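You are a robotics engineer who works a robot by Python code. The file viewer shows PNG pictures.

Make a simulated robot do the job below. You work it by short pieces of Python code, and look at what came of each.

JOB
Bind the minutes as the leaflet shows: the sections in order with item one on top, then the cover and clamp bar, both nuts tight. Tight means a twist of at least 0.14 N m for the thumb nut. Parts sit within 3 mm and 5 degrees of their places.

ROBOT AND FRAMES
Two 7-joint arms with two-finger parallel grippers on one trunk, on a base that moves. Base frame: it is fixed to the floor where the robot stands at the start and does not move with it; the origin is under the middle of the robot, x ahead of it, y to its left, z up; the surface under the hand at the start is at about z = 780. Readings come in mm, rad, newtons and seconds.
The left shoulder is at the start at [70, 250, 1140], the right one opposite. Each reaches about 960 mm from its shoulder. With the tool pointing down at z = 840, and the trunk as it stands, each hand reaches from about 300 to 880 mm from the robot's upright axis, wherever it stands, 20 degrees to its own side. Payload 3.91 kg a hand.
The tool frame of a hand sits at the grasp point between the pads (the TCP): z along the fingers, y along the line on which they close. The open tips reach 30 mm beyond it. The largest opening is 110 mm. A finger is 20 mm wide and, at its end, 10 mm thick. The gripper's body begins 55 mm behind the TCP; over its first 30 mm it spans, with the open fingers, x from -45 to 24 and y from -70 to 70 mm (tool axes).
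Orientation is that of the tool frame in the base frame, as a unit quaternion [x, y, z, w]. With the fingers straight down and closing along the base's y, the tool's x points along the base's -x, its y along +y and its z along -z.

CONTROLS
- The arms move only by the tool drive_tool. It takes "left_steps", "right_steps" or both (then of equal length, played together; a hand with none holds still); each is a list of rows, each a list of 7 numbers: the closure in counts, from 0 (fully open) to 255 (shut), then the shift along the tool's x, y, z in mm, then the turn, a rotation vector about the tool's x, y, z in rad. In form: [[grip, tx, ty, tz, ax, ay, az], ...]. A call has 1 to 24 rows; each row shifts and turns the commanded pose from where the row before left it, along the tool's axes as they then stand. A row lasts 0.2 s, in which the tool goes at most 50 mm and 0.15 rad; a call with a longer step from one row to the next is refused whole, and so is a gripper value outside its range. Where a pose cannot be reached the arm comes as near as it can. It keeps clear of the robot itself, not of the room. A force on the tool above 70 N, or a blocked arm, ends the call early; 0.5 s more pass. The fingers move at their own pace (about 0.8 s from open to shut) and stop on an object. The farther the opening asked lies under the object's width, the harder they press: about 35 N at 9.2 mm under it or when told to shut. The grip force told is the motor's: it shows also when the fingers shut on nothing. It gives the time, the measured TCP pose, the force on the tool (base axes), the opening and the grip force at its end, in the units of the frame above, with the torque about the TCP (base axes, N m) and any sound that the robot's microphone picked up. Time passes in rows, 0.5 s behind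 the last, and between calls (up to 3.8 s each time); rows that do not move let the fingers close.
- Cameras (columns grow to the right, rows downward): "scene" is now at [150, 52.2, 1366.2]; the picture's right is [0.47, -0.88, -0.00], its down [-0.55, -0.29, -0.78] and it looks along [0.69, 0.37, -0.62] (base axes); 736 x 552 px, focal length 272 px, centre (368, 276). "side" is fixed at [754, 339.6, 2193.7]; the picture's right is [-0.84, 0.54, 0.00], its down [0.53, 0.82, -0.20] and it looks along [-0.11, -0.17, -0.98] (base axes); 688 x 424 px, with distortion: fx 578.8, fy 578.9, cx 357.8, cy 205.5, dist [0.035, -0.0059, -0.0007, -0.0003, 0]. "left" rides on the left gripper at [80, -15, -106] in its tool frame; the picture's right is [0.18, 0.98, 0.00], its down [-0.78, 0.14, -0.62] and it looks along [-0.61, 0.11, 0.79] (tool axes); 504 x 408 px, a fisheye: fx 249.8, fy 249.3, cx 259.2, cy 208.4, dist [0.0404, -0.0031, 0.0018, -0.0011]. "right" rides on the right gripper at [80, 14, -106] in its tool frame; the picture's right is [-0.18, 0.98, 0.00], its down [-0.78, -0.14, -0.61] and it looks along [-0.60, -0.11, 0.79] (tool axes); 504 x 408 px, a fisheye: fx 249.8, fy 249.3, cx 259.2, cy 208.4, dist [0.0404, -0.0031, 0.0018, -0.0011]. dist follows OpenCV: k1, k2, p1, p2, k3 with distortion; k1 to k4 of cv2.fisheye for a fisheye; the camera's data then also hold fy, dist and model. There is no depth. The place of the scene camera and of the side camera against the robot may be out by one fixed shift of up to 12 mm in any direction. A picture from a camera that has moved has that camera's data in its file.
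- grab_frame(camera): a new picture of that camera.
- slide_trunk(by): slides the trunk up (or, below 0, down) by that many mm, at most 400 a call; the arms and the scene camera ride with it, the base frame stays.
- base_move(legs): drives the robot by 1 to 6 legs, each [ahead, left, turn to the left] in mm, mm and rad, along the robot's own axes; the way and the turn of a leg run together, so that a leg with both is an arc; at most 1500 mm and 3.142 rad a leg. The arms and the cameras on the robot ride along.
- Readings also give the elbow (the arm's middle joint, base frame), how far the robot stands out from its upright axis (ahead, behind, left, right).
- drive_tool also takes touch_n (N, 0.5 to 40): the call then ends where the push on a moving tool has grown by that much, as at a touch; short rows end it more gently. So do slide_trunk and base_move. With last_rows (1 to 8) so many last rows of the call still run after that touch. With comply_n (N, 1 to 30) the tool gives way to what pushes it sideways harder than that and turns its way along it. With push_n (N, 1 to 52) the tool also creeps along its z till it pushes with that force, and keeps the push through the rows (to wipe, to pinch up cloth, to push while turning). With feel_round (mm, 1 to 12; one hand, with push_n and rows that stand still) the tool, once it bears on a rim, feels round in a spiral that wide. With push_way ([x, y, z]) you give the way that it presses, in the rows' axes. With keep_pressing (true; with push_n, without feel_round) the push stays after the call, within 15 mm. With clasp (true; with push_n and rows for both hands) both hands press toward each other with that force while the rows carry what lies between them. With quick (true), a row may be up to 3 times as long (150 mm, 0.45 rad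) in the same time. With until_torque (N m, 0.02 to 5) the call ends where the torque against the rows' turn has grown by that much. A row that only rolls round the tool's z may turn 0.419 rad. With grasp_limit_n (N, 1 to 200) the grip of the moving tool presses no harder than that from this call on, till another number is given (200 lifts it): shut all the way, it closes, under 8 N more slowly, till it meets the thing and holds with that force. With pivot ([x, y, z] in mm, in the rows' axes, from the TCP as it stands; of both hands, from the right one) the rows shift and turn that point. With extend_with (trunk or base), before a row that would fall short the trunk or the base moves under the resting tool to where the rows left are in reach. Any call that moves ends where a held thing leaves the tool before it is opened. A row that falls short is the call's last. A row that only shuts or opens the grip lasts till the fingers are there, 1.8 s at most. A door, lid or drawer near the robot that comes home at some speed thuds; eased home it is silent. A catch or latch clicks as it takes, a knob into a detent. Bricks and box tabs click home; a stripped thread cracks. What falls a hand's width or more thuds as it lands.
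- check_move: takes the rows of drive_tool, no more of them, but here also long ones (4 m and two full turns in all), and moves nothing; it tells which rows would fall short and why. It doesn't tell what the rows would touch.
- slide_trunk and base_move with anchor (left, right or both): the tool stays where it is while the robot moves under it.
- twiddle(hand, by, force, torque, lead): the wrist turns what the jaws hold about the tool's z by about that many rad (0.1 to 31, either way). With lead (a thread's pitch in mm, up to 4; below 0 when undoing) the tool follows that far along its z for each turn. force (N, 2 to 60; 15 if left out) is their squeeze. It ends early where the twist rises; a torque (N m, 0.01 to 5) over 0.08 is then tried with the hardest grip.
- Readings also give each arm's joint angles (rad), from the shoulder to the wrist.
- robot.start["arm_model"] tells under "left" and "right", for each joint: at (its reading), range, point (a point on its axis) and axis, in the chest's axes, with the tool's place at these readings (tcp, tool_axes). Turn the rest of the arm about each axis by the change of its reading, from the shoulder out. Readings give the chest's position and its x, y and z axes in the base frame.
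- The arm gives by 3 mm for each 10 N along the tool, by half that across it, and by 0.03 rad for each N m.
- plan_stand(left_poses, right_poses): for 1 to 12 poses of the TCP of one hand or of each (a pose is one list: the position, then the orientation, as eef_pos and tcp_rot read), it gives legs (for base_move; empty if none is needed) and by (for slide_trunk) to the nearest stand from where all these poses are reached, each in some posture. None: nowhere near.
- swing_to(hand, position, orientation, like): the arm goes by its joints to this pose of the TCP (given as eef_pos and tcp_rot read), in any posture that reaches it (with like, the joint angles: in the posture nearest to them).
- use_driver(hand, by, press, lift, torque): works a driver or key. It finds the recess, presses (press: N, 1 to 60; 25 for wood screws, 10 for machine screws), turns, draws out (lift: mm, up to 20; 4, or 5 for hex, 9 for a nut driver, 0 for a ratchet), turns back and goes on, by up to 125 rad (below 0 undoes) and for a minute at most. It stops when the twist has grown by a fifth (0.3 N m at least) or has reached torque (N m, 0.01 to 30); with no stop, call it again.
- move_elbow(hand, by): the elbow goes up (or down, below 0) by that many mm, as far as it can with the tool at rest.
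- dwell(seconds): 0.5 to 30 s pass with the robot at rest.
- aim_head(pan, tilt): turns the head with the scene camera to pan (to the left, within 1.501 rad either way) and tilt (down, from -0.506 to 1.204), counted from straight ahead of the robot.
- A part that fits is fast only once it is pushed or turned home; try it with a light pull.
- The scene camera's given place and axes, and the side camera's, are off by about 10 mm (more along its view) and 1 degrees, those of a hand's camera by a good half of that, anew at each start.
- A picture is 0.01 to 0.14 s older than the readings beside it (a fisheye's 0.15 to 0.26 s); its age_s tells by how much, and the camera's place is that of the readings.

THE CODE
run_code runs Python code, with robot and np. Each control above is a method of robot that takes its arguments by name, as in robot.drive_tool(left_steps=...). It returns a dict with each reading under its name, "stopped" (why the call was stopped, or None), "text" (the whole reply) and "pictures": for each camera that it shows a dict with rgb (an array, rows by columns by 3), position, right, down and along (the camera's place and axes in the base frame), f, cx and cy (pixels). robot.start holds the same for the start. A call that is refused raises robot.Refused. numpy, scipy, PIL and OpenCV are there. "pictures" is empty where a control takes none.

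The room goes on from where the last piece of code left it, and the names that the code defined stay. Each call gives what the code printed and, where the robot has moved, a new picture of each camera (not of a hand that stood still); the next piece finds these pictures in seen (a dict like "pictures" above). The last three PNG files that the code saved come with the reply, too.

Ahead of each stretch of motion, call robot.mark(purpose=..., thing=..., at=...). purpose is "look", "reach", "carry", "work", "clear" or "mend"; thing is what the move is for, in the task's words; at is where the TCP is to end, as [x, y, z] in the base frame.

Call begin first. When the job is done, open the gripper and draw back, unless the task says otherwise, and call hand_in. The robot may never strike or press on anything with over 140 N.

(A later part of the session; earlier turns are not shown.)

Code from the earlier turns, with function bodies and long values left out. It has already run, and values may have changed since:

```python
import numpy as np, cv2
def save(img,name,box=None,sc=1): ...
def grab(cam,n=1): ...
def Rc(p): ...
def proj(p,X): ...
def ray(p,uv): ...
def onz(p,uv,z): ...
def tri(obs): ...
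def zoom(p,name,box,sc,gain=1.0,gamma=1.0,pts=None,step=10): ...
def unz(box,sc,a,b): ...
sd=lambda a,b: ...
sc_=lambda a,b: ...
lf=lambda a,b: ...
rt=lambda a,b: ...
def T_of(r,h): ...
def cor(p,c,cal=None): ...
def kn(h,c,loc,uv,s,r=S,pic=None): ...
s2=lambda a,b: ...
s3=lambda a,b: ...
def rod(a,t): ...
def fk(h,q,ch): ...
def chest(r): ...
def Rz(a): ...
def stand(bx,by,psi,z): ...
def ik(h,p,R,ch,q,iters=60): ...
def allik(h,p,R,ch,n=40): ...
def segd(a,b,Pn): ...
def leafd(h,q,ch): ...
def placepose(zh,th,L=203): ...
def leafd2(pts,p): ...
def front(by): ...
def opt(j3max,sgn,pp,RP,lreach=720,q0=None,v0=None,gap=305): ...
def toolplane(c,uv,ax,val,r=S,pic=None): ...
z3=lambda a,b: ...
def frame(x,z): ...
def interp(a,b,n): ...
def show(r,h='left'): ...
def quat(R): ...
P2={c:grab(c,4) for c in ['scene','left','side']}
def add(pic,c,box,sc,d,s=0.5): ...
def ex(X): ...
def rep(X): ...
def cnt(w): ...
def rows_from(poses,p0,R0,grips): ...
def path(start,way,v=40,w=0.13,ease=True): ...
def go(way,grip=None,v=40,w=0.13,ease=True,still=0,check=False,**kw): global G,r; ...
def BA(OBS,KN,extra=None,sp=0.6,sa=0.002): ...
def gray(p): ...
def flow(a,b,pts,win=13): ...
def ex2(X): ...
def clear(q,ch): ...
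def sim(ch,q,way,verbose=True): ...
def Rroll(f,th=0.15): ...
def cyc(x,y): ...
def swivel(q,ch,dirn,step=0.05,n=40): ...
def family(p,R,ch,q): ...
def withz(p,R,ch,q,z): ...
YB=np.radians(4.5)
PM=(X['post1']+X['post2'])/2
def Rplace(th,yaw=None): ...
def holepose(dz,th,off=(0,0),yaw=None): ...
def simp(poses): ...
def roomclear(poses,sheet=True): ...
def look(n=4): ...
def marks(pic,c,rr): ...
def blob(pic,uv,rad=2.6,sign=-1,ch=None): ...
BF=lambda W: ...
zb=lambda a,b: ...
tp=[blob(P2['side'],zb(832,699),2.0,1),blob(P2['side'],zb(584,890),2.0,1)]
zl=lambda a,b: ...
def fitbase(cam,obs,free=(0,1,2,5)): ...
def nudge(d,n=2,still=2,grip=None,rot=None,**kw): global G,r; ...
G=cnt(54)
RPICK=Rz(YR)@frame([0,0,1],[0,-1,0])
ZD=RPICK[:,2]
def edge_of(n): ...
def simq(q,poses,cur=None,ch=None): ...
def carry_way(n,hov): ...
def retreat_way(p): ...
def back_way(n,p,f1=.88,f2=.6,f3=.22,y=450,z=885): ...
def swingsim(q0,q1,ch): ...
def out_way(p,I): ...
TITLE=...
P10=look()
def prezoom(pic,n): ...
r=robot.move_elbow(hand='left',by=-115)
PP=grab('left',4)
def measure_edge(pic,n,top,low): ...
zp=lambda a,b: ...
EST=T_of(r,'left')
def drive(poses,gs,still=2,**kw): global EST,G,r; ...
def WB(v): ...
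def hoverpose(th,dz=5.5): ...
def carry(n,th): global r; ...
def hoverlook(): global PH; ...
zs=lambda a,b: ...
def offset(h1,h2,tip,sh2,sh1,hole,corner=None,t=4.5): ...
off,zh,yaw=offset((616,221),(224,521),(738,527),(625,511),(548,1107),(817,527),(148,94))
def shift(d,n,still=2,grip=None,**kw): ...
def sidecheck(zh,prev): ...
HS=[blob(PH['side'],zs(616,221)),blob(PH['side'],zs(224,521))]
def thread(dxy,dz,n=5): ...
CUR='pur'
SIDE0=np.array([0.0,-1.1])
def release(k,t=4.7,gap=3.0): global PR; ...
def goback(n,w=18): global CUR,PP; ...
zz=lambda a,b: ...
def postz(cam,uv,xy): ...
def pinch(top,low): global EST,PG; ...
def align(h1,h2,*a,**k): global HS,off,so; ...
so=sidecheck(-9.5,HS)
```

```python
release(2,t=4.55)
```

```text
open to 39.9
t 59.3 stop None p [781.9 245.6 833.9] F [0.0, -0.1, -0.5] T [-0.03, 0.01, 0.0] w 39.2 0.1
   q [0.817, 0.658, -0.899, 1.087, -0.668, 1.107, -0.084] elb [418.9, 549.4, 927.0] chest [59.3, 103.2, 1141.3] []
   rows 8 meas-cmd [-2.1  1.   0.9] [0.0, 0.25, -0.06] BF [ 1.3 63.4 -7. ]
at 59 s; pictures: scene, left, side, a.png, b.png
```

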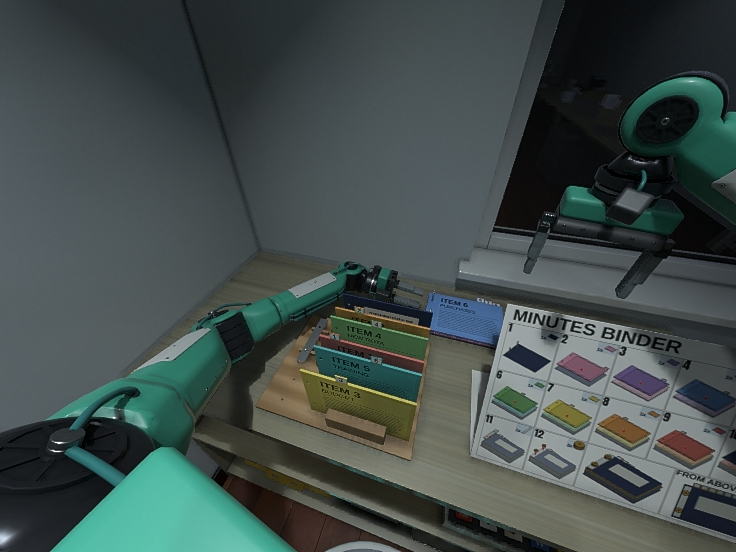

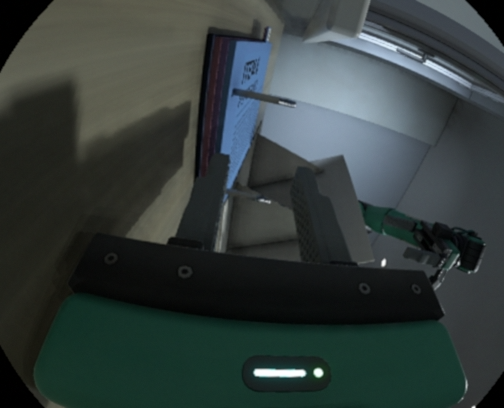

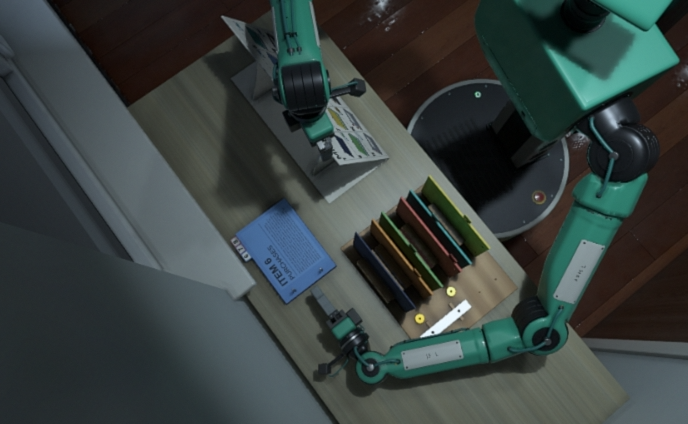

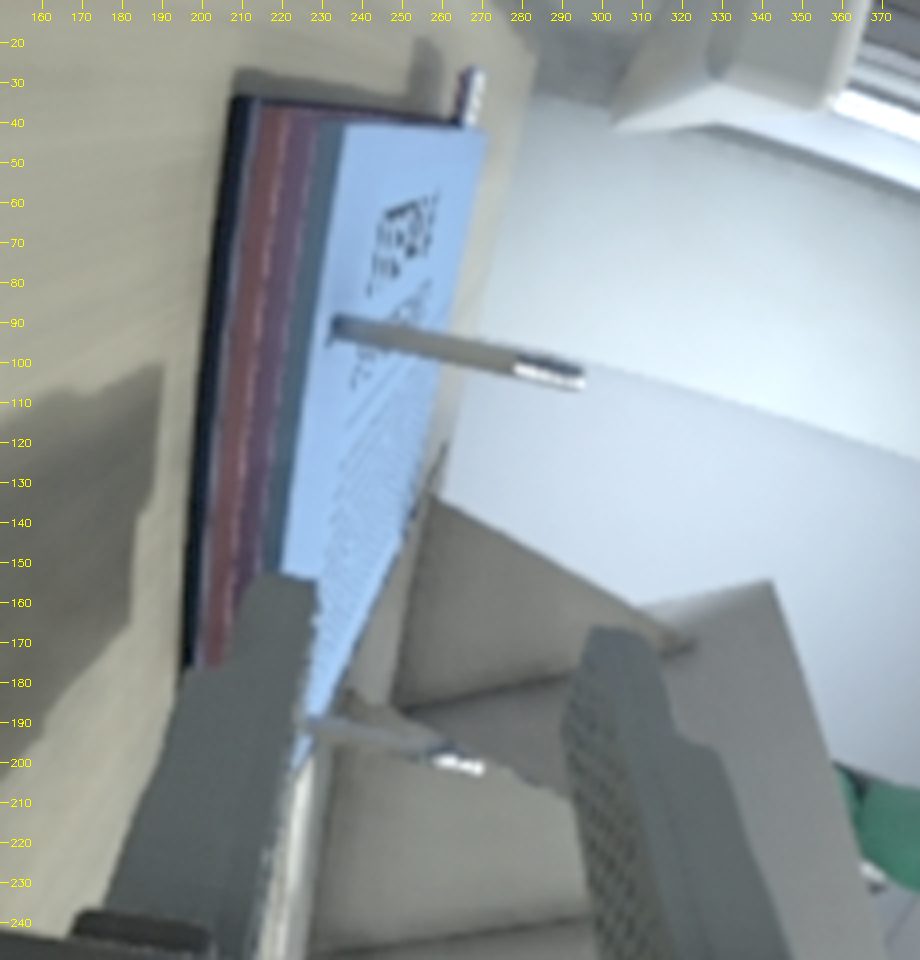

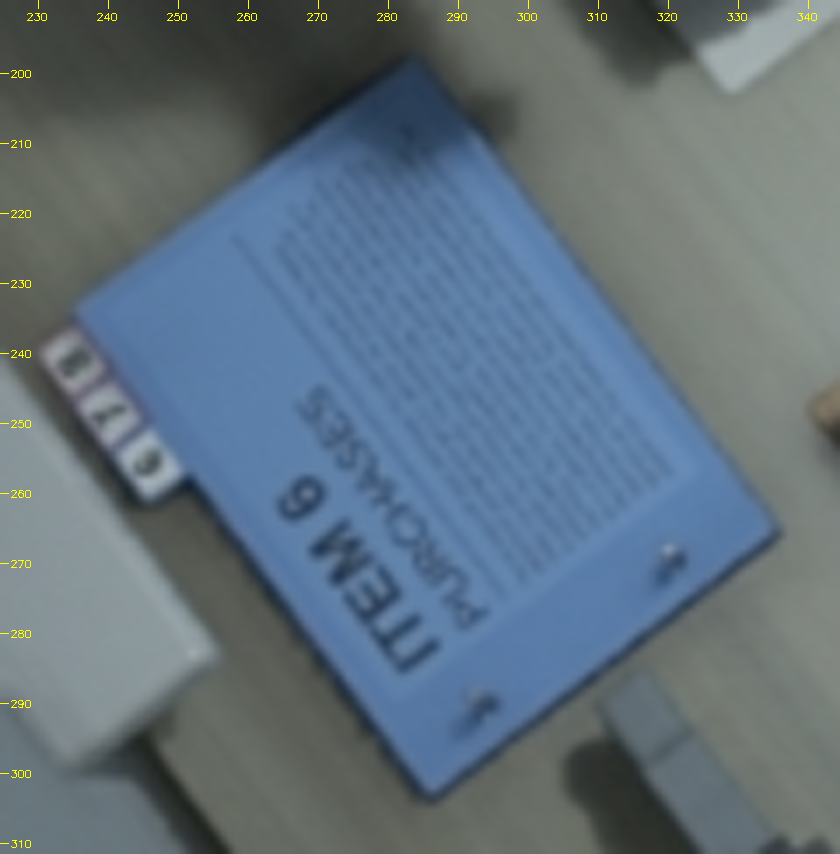

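```python
def elbow_if_needed(th):
    global r,PP,EST
    g=edge_of(CUR)-ZD*6; hov=hoverpose(th)
    way=[(g,RPICK),(g+[0,0,168],RPICK),([g[0]+(690-g[0])*0.3,g[1]-3,1047],Rroll(.1,th)),([700,335,1036],Rroll(.58,th)),([765,238,950],Rplace(th)),hov]
    ps=path(EST,way,v=48,w=0.145); q=np.array(r['left_joint angles']); ch=chest(r); cur=fk('left',q,ch)[:2]; wall=1e9; ok=True; jm=0
    for nx in ps:
        qo=q
        for a in interp(cur,nx,3):
            q=ik('left',a[0],a[1],ch,q,100)
            if q is None: ok=False; break
            wall=min(wall,clear(q,ch)[2])
        if not ok: break
        cur=nx; jm=max(jm,np.abs(q-qo).max())
    print('carry as is: ok',ok,'wall',round(wall),'max dq',round(jm,2))
    if not ok or wall<18 or jm>0.3:
        r=robot.move_elbow(hand='left',by=float(905-r['left_elbow'][2])); show(r)
        EST=(EST[0]*0.5+0.5*T_of(r,'left')[0],EST[1])
        PP=grab('left',4); zoom(PP,'a.png',(220,20,340,220),6,gamma=0.6)
goback('tea',17); elbow_if_needed(np.radians(8))
```

```text
14 [ 21. 305.  28.  99. 795.] 36.0
end q [-0.55, 1.14, 0.08, 1.91, -0.38, 1.12, -1.93] elbow [120. 713. 991.] clear rack/table/wall [62. 42. 22.]
t 62.8 stop None p [465.6 409.7 860.3] F [-0.3, 0.4, -0.5] T [-0.01, -0.01, 0.01] w 17.0 0.0
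   q [-0.564, 1.22, 0.028, 1.906, -0.283, 1.094, -2.028] elb [133.3, 724.3, 1014.0] chest [57.6, 104.6, 1140.8] []
   rows 16 meas-cmd [-0.5 -0.  -0.8] [0.0, -0.11, 0.06] BF [-301.2  251.8   19.4]
carry as is: ok False wall 1 max dq 0.24
t 63.9 stop None p [465.3 409.7 860.2] F [-0.1, 0.1, 0.6] T [0.02, 0.02, -0.01] w 17.0 0.0
   q [-0.475, 0.871, 0.232, 1.906, -0.668, 1.271, -1.662] elb [83.6, 660.1, 904.5] chest [57.4, 104.3, 1140.3] []
at 64 s; pictures: scene, left, side, a.png
```

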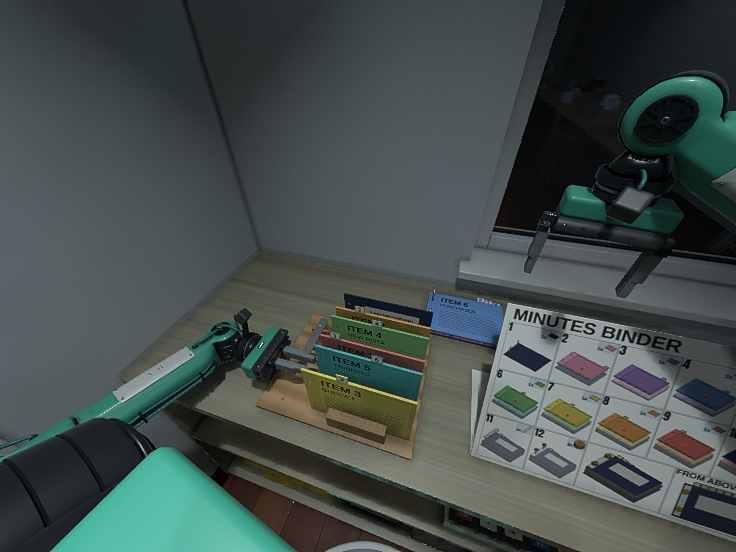

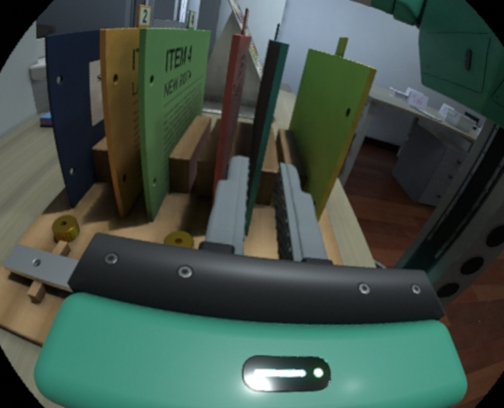

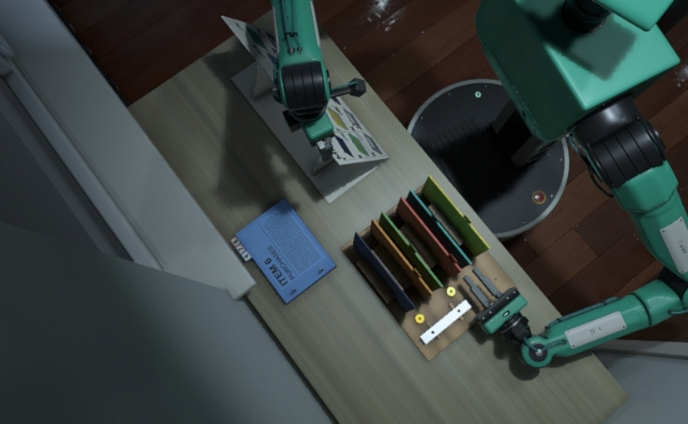

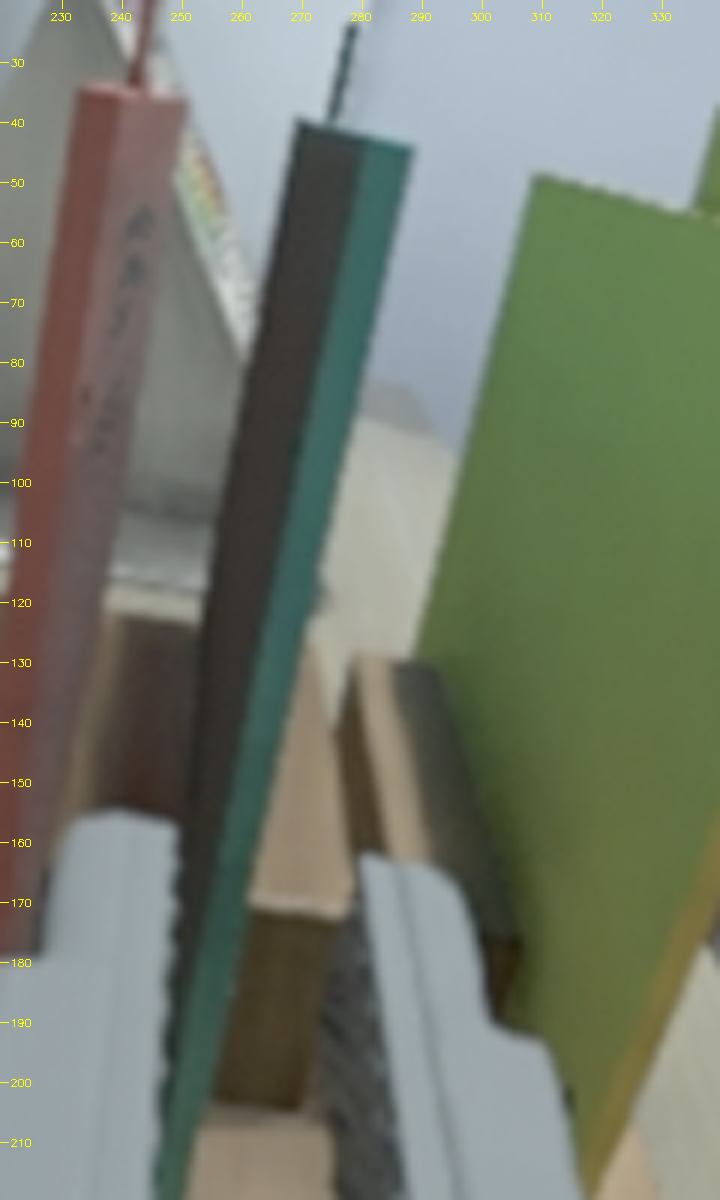

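```python
pinch((391,142),(168,1198))
carry('tea',np.radians(7.8)); hoverlook()
```

```text
top [75.  -1.2 48.4] low [-53.1  -0.9  48.4] mid [ 1.  -1.  48.4]
edge [471.4 361.6 861.8] map [468.9 361.4 861.1]
t 65.6 stop None p [470.7 367.5 860. ] F [-0.8, -0.8, 0.3] T [-0.04, 0.0, -0.06] w 4.2 34.9
   q [-0.412, 0.853, 0.14, 1.965, -0.719, 1.176, -1.621] elb [96.9, 655.3, 893.6] chest [57.5, 104.3, 1140.3] []
   rows 6 meas-cmd [-0.4 -0.1 -2. ] [0.05, 0.06, -0.1] BF [-299.4  209.3   19.1]
24 [ 20.  97.  32.  13. 803.]
end q [0.84, 0.61, -0.91, 1.13, -0.71, 1.03, -0.03] elbow [429. 533. 925.] clear rack/table/wall [25. 48. 27.]
t 70.9 stop None p [786.6 200.9 850.8] F [0.4, 0.1, -1.1] T [0.12, -0.02, 0.03] w 4.2 34.9
   q [0.834, 0.606, -0.885, 1.129, -0.723, 1.042, -0.023] elb [428.9, 531.7, 922.1] chest [59.3, 102.7, 1140.1] []
   rows 24 meas-cmd [1.8 1.1 0.8] [-0.0, -0.15, 0.04] BF [ 2.5 18.5  9.9]
at 71 s; pictures: scene, left, side, c.png, a.png, b.png
```

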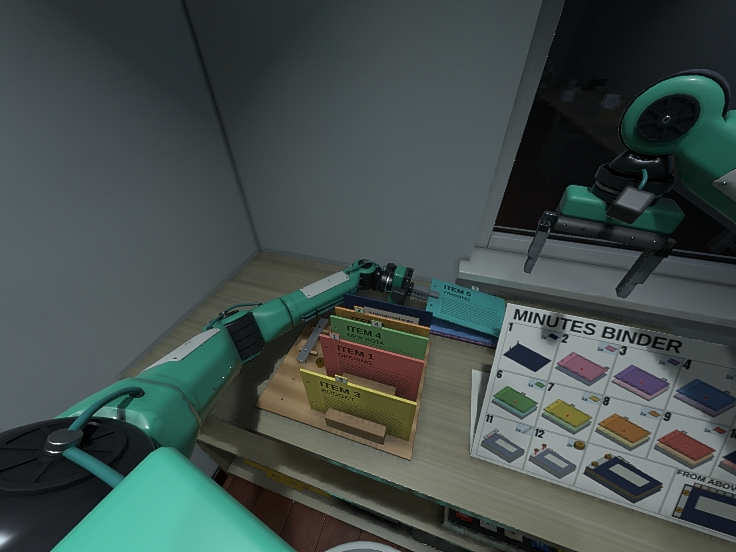

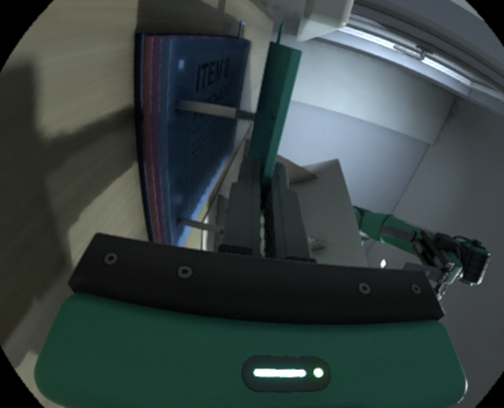

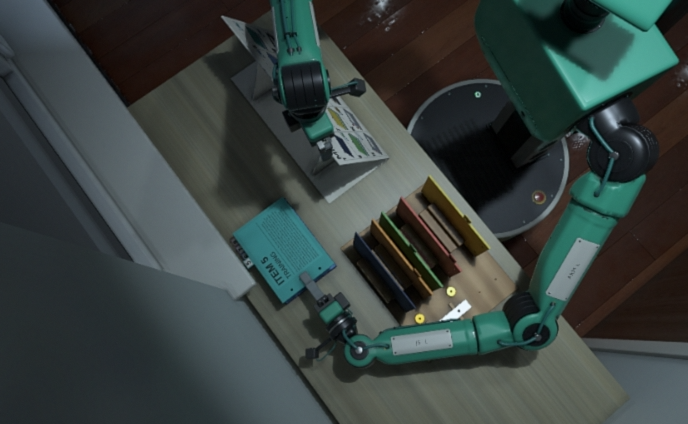

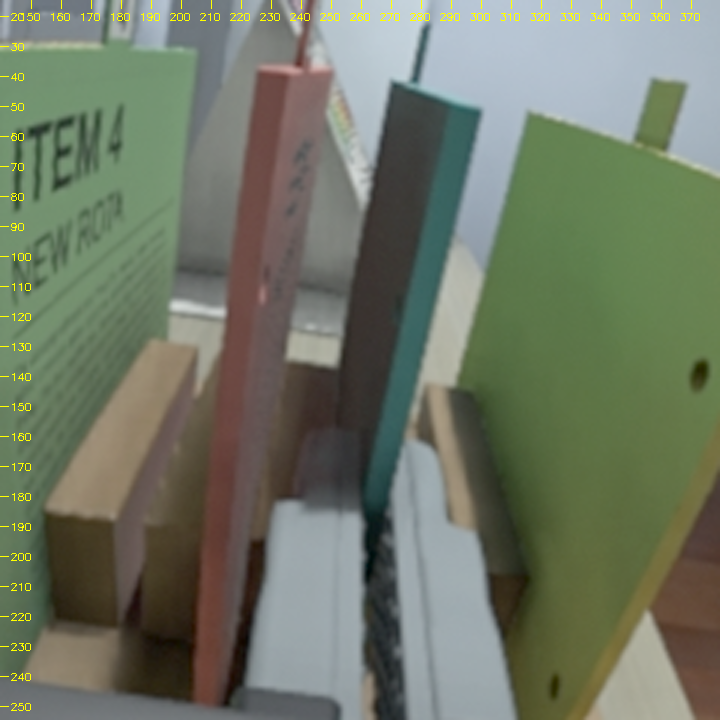

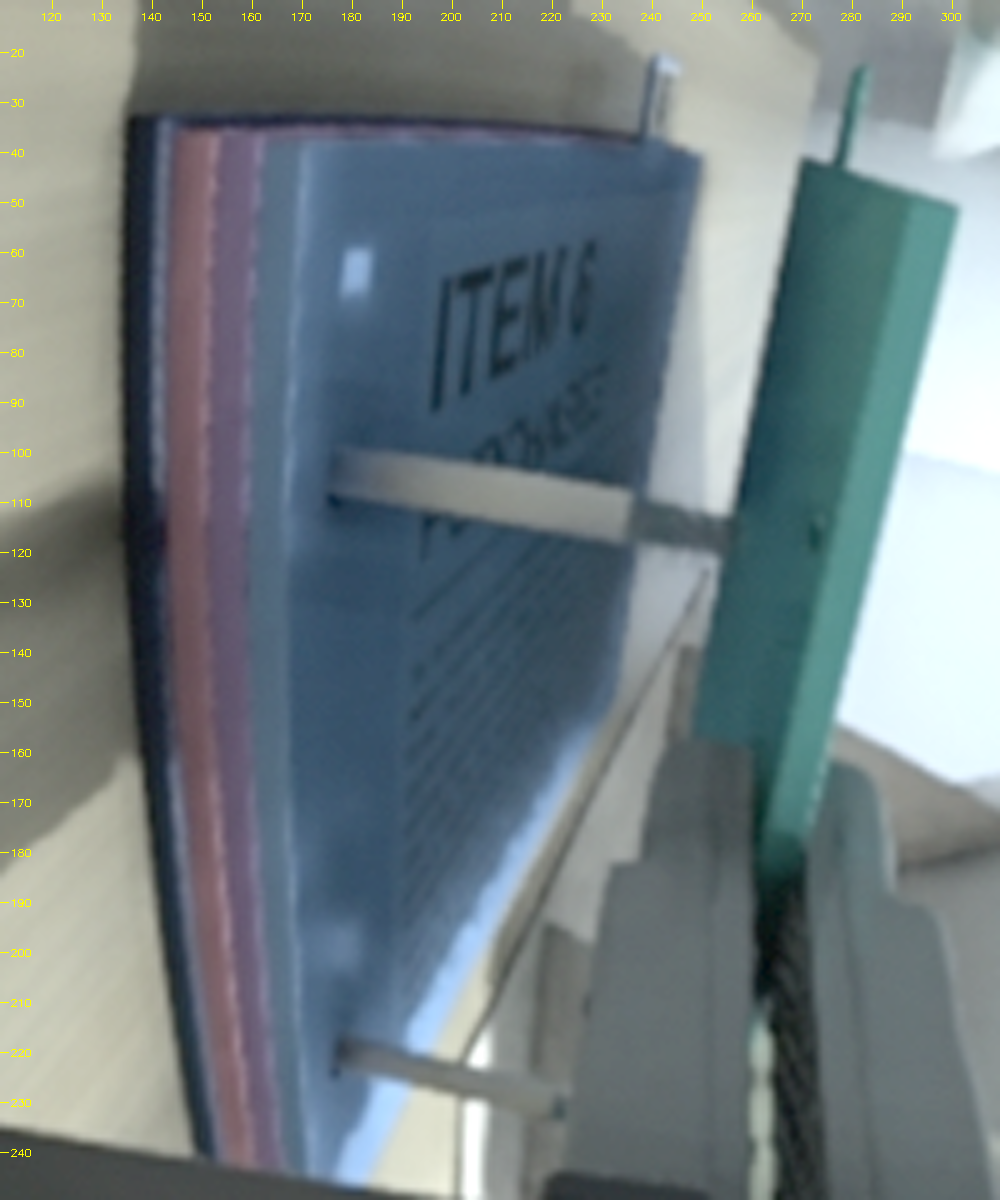

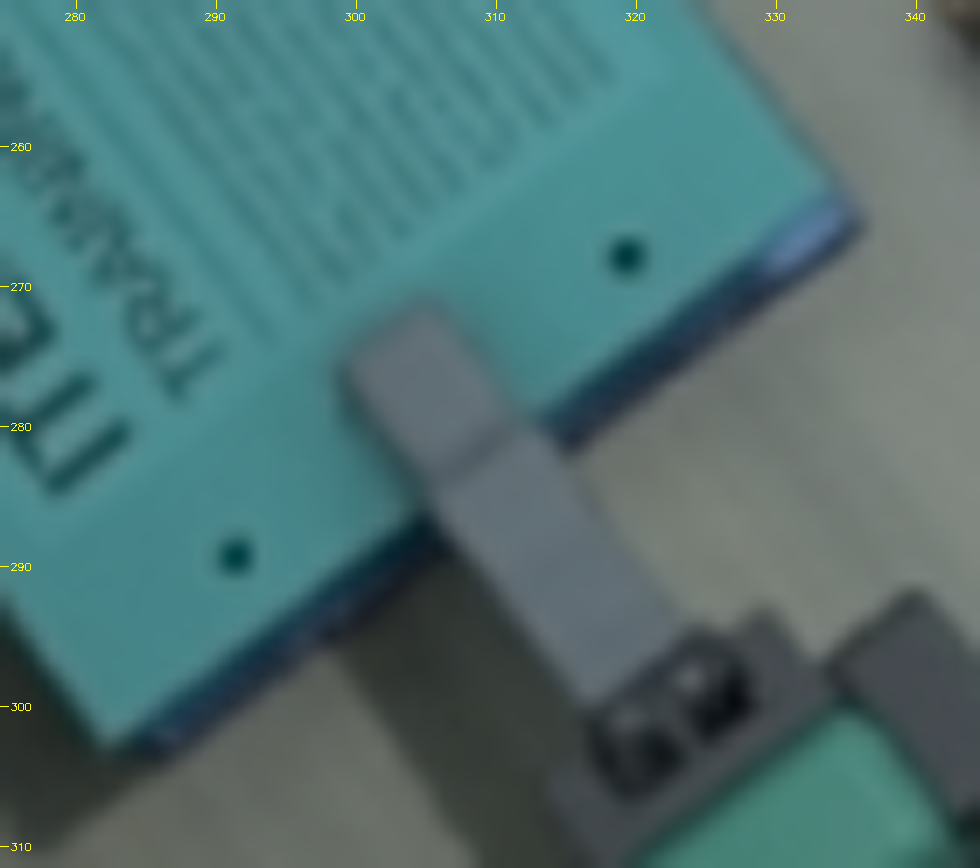

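```python
def direct(h1,h2,*a,zfin=-11.0,**k):
    global HS,off,so
    off,zh,yaw=offset(h1,h2,*a,**k); HS=[blob(PH['side'],zs(*h1)),blob(PH['side'],zs(*h2))]
    if np.linalg.norm(off)>3 or abs(yaw)>0.5: print('too far for one go'); return
    p,R=EST; D=Rz(YB)@np.array([-off[0]*0.85-0.3,-off[1]*0.85-0.5,0]); dz=zh-zfin
    robot.mark(purpose='carry',thing=TITLE[CUR],at=(p+D-[0,0,dz]).tolist())
    zz=np.concatenate([[1.5],np.linspace(max(zh-5,2.5),dz,5)])
    drive([(p+D-[0,0,z],R) for z in zz],[G]*6,still=1,touch_n=3)
    P_=grab('left',3); zoom(P_,'a.png',(150,10,330,250),4,gain=1.4,gamma=0.6)
    so=sidecheck(zfin,HS)
direct((627,255),(235,555),(742,537),(632,521),(555,1108),(816,533),(168,116),zfin=-10.6)
```

```text
base by left [-0.4  1.1  0.7] hole mid height 8.2 | side [2.6 1.7] yaw -0.16 | perp left 2.17 side 1.97 | nominal grip [ 3.  -0.6]
offset [2.7 1.7]
too far for one go
at 71 s; pictures: none, as the robot has not moved
```

```python
def place(h1,h2,*a,zfin=-10.6,gain=0.85,**k):
    global HS,off,so
    off,zh,yaw=offset(h1,h2,*a,**k); HS=[blob(PH['side'],zs(*h1)),blob(PH['side'],zs(*h2))]
    bias=off-SO_; z1=min(zh,4.8)
    if np.linalg.norm(off)>2.0 or abs(yaw)>0.45:
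        p,R=EST; D=Rz(YB)@np.array([-off[0]*gain,-off[1]*gain,z1-zh]); hm=p+R@[0,0,17.7]; rot=np.radians(-yaw) if abs(yaw)>0.35 else 0; ps=[]
        for t in(.5,1): R2=Rz(rot*t)@R; ps.append((hm+D*t-R2@[0,0,17.7],R2))
        robot.mark(purpose='carry',thing=TITLE[CUR],at=ps[-1][0].tolist()); drive(ps,[G]*2,still=1)
        off=sidecheck(z1,HS)+bias; print('   left over',off); zh=z1
        if np.linalg.norm(off)>2.0: return
    p,R=EST; D=Rz(YB)@np.array([-off[0]*gain-0.2,-off[1]*gain-0.6,0]); dz=zh-zfin
    robot.mark(purpose='carry',thing=TITLE[CUR],at=(p+D-[0,0,dz]).tolist())
    zz=np.linspace(1.0,dz,5 if dz<17 else 6)
    drive([(p+D-[0,0,z],R) for z in zz],[G]*len(zz),still=1,touch_n=3)
    P_=grab('left',3); zoom(P_,'a.png',(150,10,330,250),4,gain=1.4,gamma=0.6)
    so=sidecheck(zfin,HS)
_offset=offset
def offset(h1,h2,*a,**k):
    global SO_
    off,zh,yaw=_offset(h1,h2,*a,**k); cs=cor(PH['side'],'side')
    SO_=np.mean([BF(onz(cs,blob(PH['side'],zs(*h)),PM[2]+zh+0.3))[:2] for h in(h1,h2)],0)-SIDE0
    return off,zh,yaw
place((627,255),(235,555),(742,537),(632,521),(555,1108),(816,533),(168,116),zfin=-10.6)
```

```text
base by left [-0.4  1.1  0.7] hole mid height 8.2 | side [2.6 1.7] yaw -0.16 | perp left 2.17 side 1.97 | nominal grip [ 3.  -0.6]
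offset [2.7 1.7]
t 72.2 stop None p [785.5 198.2 848.5] F [0.6, 0.0, -0.8] T [0.08, 0.0, -0.01] w 4.2 34.5
   q [0.827, 0.606, -0.887, 1.134, -0.724, 1.037, -0.026] elb [425.1, 531.0, 920.0] chest [59.4, 102.7, 1140.1] []
   rows 3 meas-cmd [ 2.1 -0.4  1.5] [0.0, -0.25, 0.01] BF [ 1.1 15.9  7.6]
   flow [[0.35, -0.93], [0.35, -0.97], [0.26, -0.81], [0.32, -0.88]] side offset [0.8 0.2]
   left over [0.9 0.1]
t 73.5 stop stopped in row 4 (left hand): the force on the tool changed by as much as was asked; the commanded pose now lies on the row's line, as far along as the tool got p [784.4 196.  843.8] F [0.6, -0.5, -1.3] T [0.12, -0.01, -0.02] w 4.2 34.9
   q [0.822, 0.6, -0.887, 1.131, -0.724, 1.035, -0.033] elb [427.0, 529.7, 918.1] chest [59.5, 102.7, 1140.0] []
   rows 6 meas-cmd [ 1.1 -1.7 11.6] [-0.0, 0.02, -0.14] BF [-0.1 13.8  2.9]
   flow [[0.58, -1.54], [0.53, -1.56], [0.42, -1.59], [0.45, -1.53]] side offset [-0.2 -2.6]
at 74 s; pictures: scene, left, side, a.png
```

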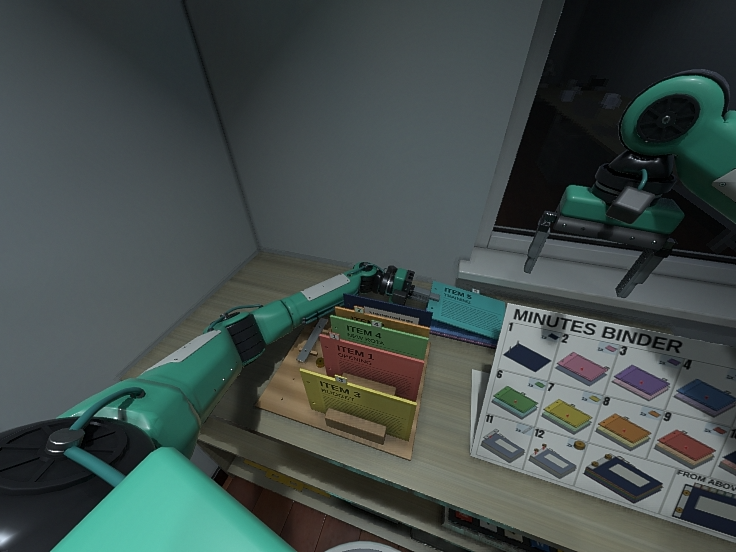

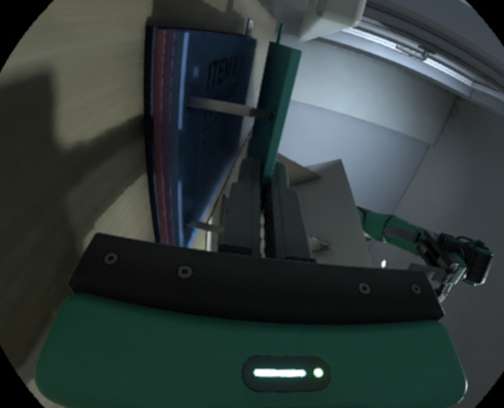

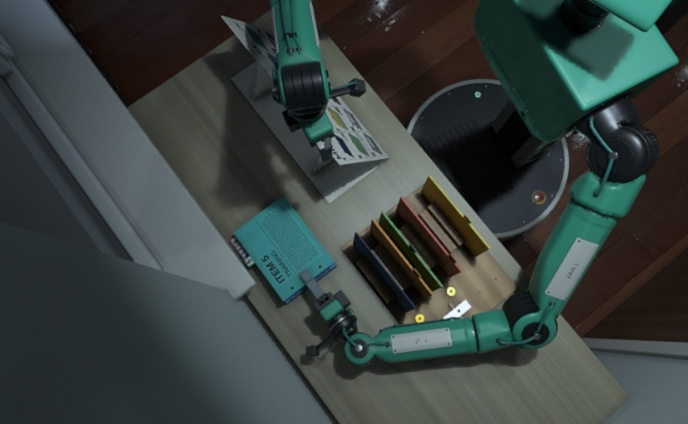

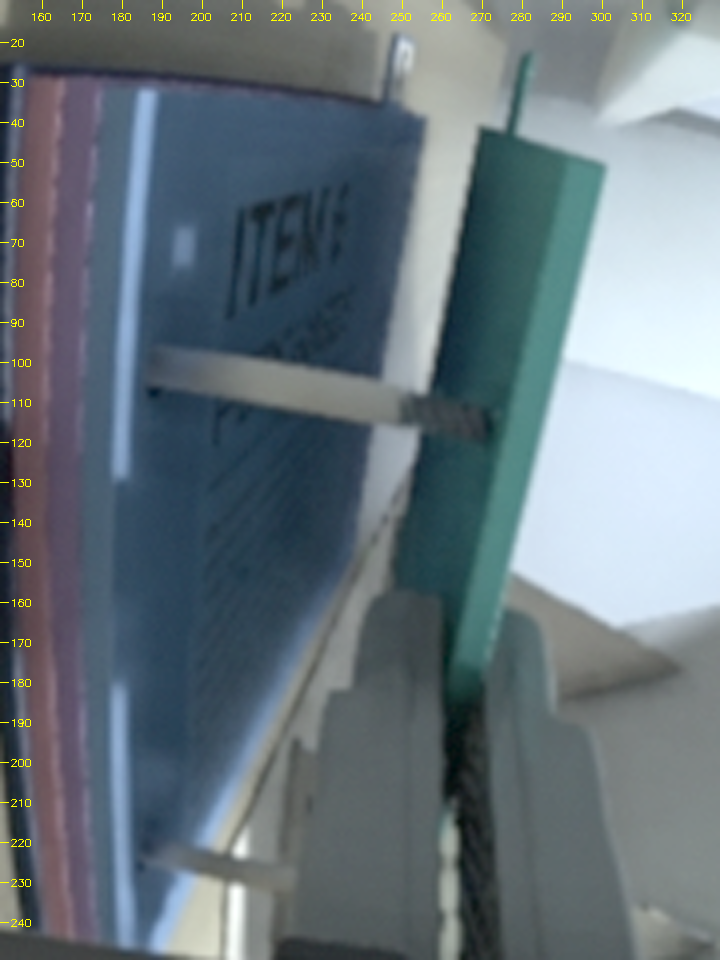

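```python
so=sidecheck(2.4,HS); print('top of hole in side frame',so+SIDE0)
cs=cor(PR['side'],'side')
def edgepos(pic,a,b,n=25,half=3.0):
    im=pic['rgb'].astype(np.float32); a=np.array(a,float);b=np.array(b,float); t=(b-a)/np.linalg.norm(b-a); nn=np.array([-t[1],t[0]]); s=np.arange(-half,half+.01,.1); prof=0
    for u in np.linspace(0,1,n):
        q=a+(b-a)*u+s[:,None]*nn; prof=prof+cv2.remap(im,q[:,:1].astype(np.float32),q[:,1:].astype(np.float32),cv2.INTER_CUBIC)[:,0]
    return s,prof/n
for nm,pic in(('start',P2['side']),('after 8',P10['side']),('after 6',PR['side'])):
    s,pr=edgepos(pic,(290,301),(302,291.7)); g=pr.mean(1); out=g[-8:].mean(); print(nm,np.round(g[::5]).tolist())
print('tips now',[BF(onz(cs,blob(PR['side'],u,1.6,1,0),840.9)) for u in tp])
zoom(PR['side'],'a.png',(283,258,330,298),20,gamma=0.8); zoom(P2['side'],'b.png',(283,258,330,298),20,gamma=0.8)
pic=grab('side',6); zoom(pic,'c.png',(283,258,330,298),20,gamma=0.8)
```

```text
flow [[0.58, -1.53], [0.52, -1.55], [0.43, -1.55], [0.47, -1.51]] side offset [-0.4 -1.1]
top of hole in side frame [-0.4 -2.2]
start [49.0, 49.0, 49.0, 48.0, 47.0, 52.0, 63.0, 76.0, 85.0, 88.0, 89.0, 89.0, 90.0]
after 8 [119.0, 121.0, 122.0, 119.0, 109.0, 89.0, 70.0, 65.0, 72.0, 79.0, 83.0, 84.0, 84.0]
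after 6 [102.0, 103.0, 102.0, 97.0, 85.0, 66.0, 53.0, 56.0, 67.0, 76.0, 80.0, 80.0, 80.0]
tips now [array([-39. ,   0.9,  -0. ]), array([39.2, -1. , -0. ])]
at 74 s; pictures: a.png, b.png, c.png
```

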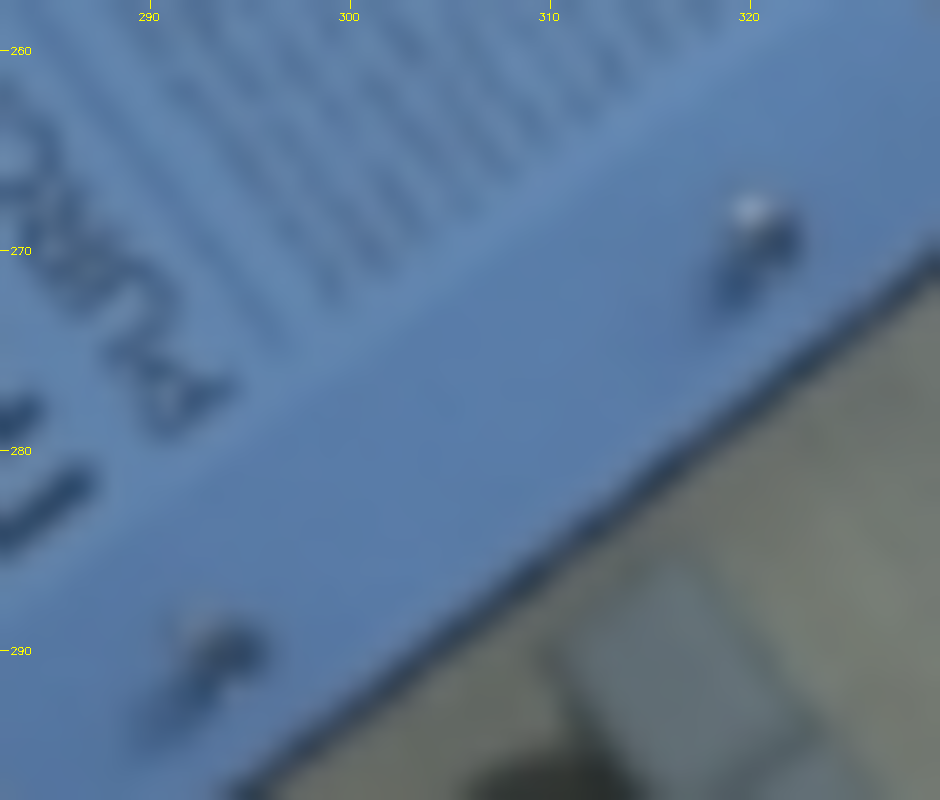

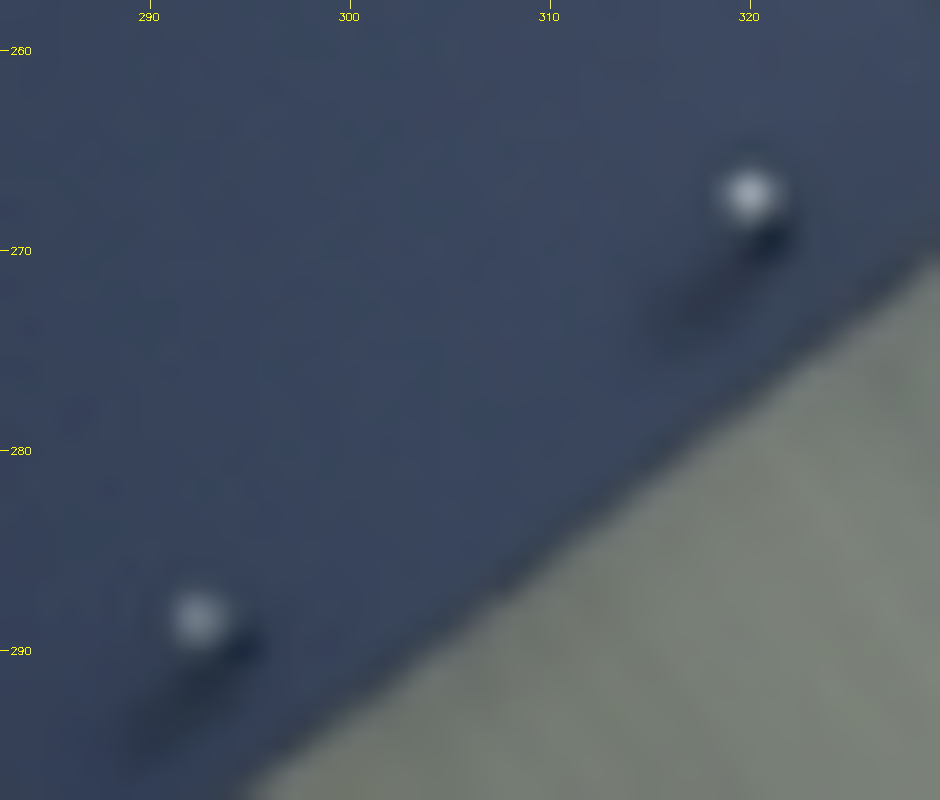

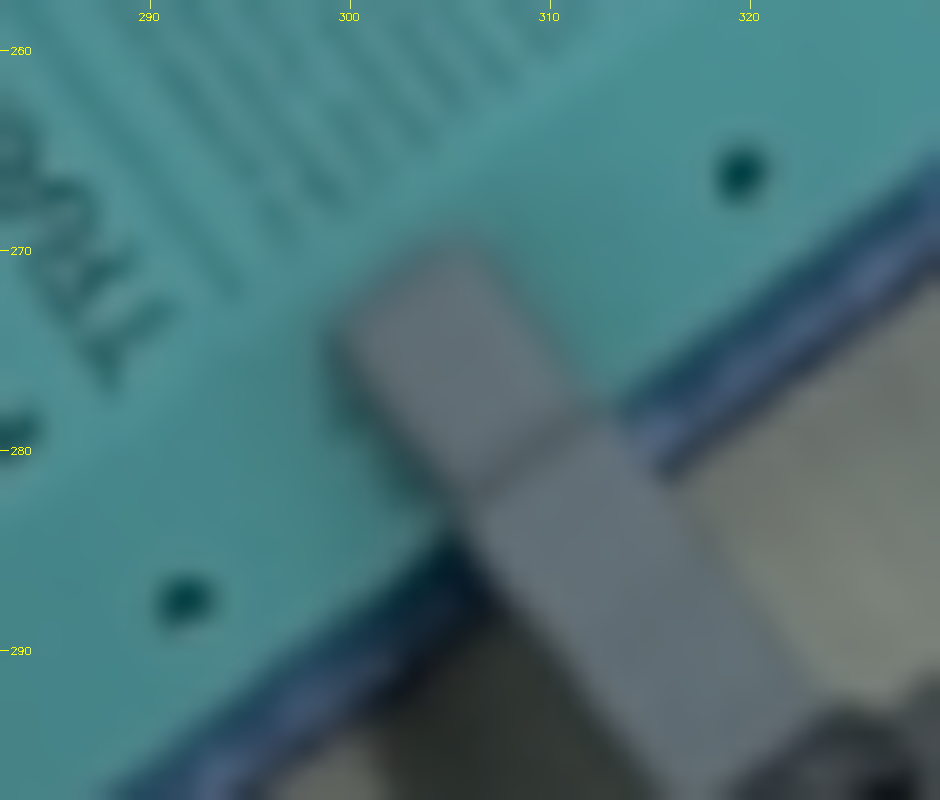

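```python
SIDE0=np.array([0.1,0.1])
p,R=EST; D=Rz(YB)@np.array([0.3,2.0,0])
robot.mark(purpose='mend',thing=TITLE[CUR],at=(p+D-[0,0,12.5]).tolist())
zz=[-0.8,-0.5,3,6.3,9.5,12.3]; ff=[0.5,1,1,1,1,1]
drive([(p+D*f-[0,0,z],R) for z,f in zip(zz,ff)],[G]*6,still=1,touch_n=3)
P_=grab('left',3); zoom(P_,'a.png',(150,10,330,250),4,gain=1.4,gamma=0.6)
so=sidecheck(BF(EST[0])[2]-2.4,HS)
```

```text
t 74.9 stop stopped in row 4 (left hand): the force on the tool changed by as much as was asked; the commanded pose now lies on the row's line, as far along as the tool got p [783.2 199.4 843.9] F [-0.3, -0.4, -1.2] T [0.12, 0.0, 0.01] w 4.2 35.2
   q [0.819, 0.606, -0.885, 1.133, -0.723, 1.037, -0.035] elb [425.2, 529.9, 916.9] chest [59.3, 102.7, 1140.1] []
   rows 7 meas-cmd [-1.3  1.4 12.4] [0.01, -0.17, 0.15] BF [-1.1 17.2  3. ]
   flow [[1.49, -0.91], [1.43, -0.93], [1.2, -0.85], [1.32, -0.88]] side offset [-1.2 -0. ]
at 75 s; pictures: scene, side, a.png
```

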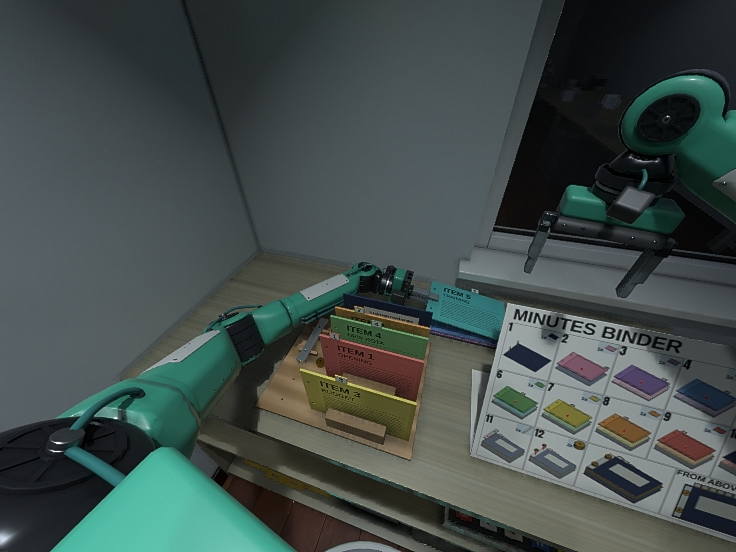

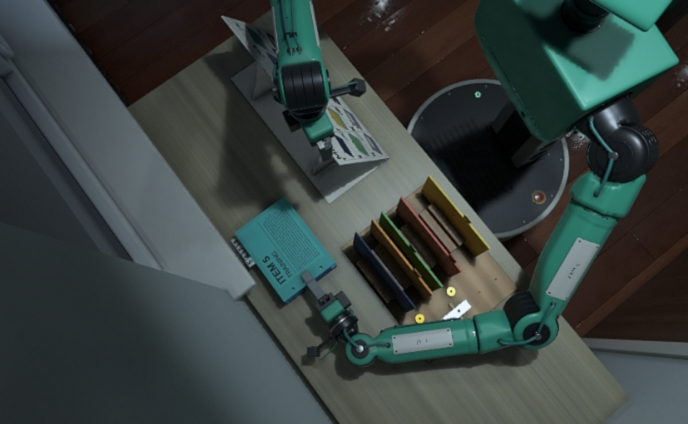

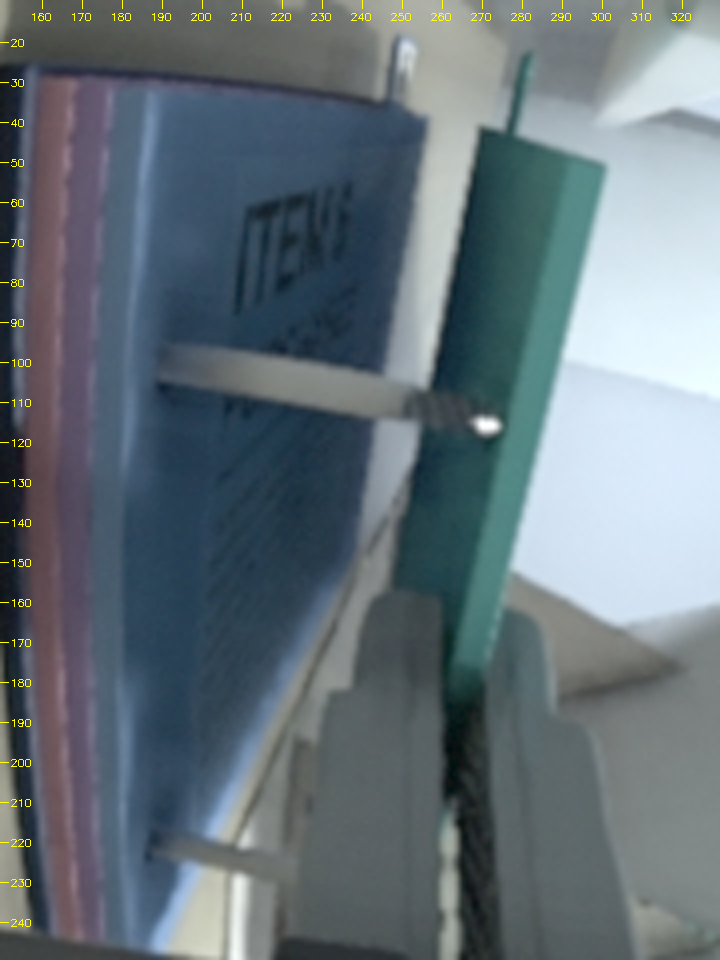

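```python
p,R=EST; D=Rz(YB)@np.array([1.3,-0.1,0])
robot.mark(purpose='mend',thing=TITLE[CUR],at=(p+D-[0,0,12.3]).tolist())
zz=[-0.3,1.0,3.5,6.5,9.5,12.3]
drive([(p+D-[0,0,z],R) for z in zz],[G]*6,still=1,touch_n=4)
P_=grab('left',3); zoom(P_,'a.png',(150,10,330,250),4,gain=1.4,gamma=0.6)
so=sidecheck(BF(EST[0])[2]-2.4,HS)
```

```text
t 76.4 stop None p [784.1 199.1 833. ] F [-0.4, 1.8, -1.4] T [0.12, 0.03, -0.07] w 4.2 35.1
   q [0.812, 0.588, -0.883, 1.1, -0.721, 1.052, -0.061] elb [427.5, 524.4, 915.1] chest [59.3, 102.9, 1140.1] []
   rows 7 meas-cmd [-0.4 -0.3  1.4] [-0.17, 0.17, -0.15] BF [-0.2 16.9 -7.9]
   flow [[1.63, -0.17], [1.63, -0.26], [1.38, 0.05], [1.4, -0.05]] side offset [-0.2  0.3]
at 76 s; pictures: scene, left, side, a.png
```

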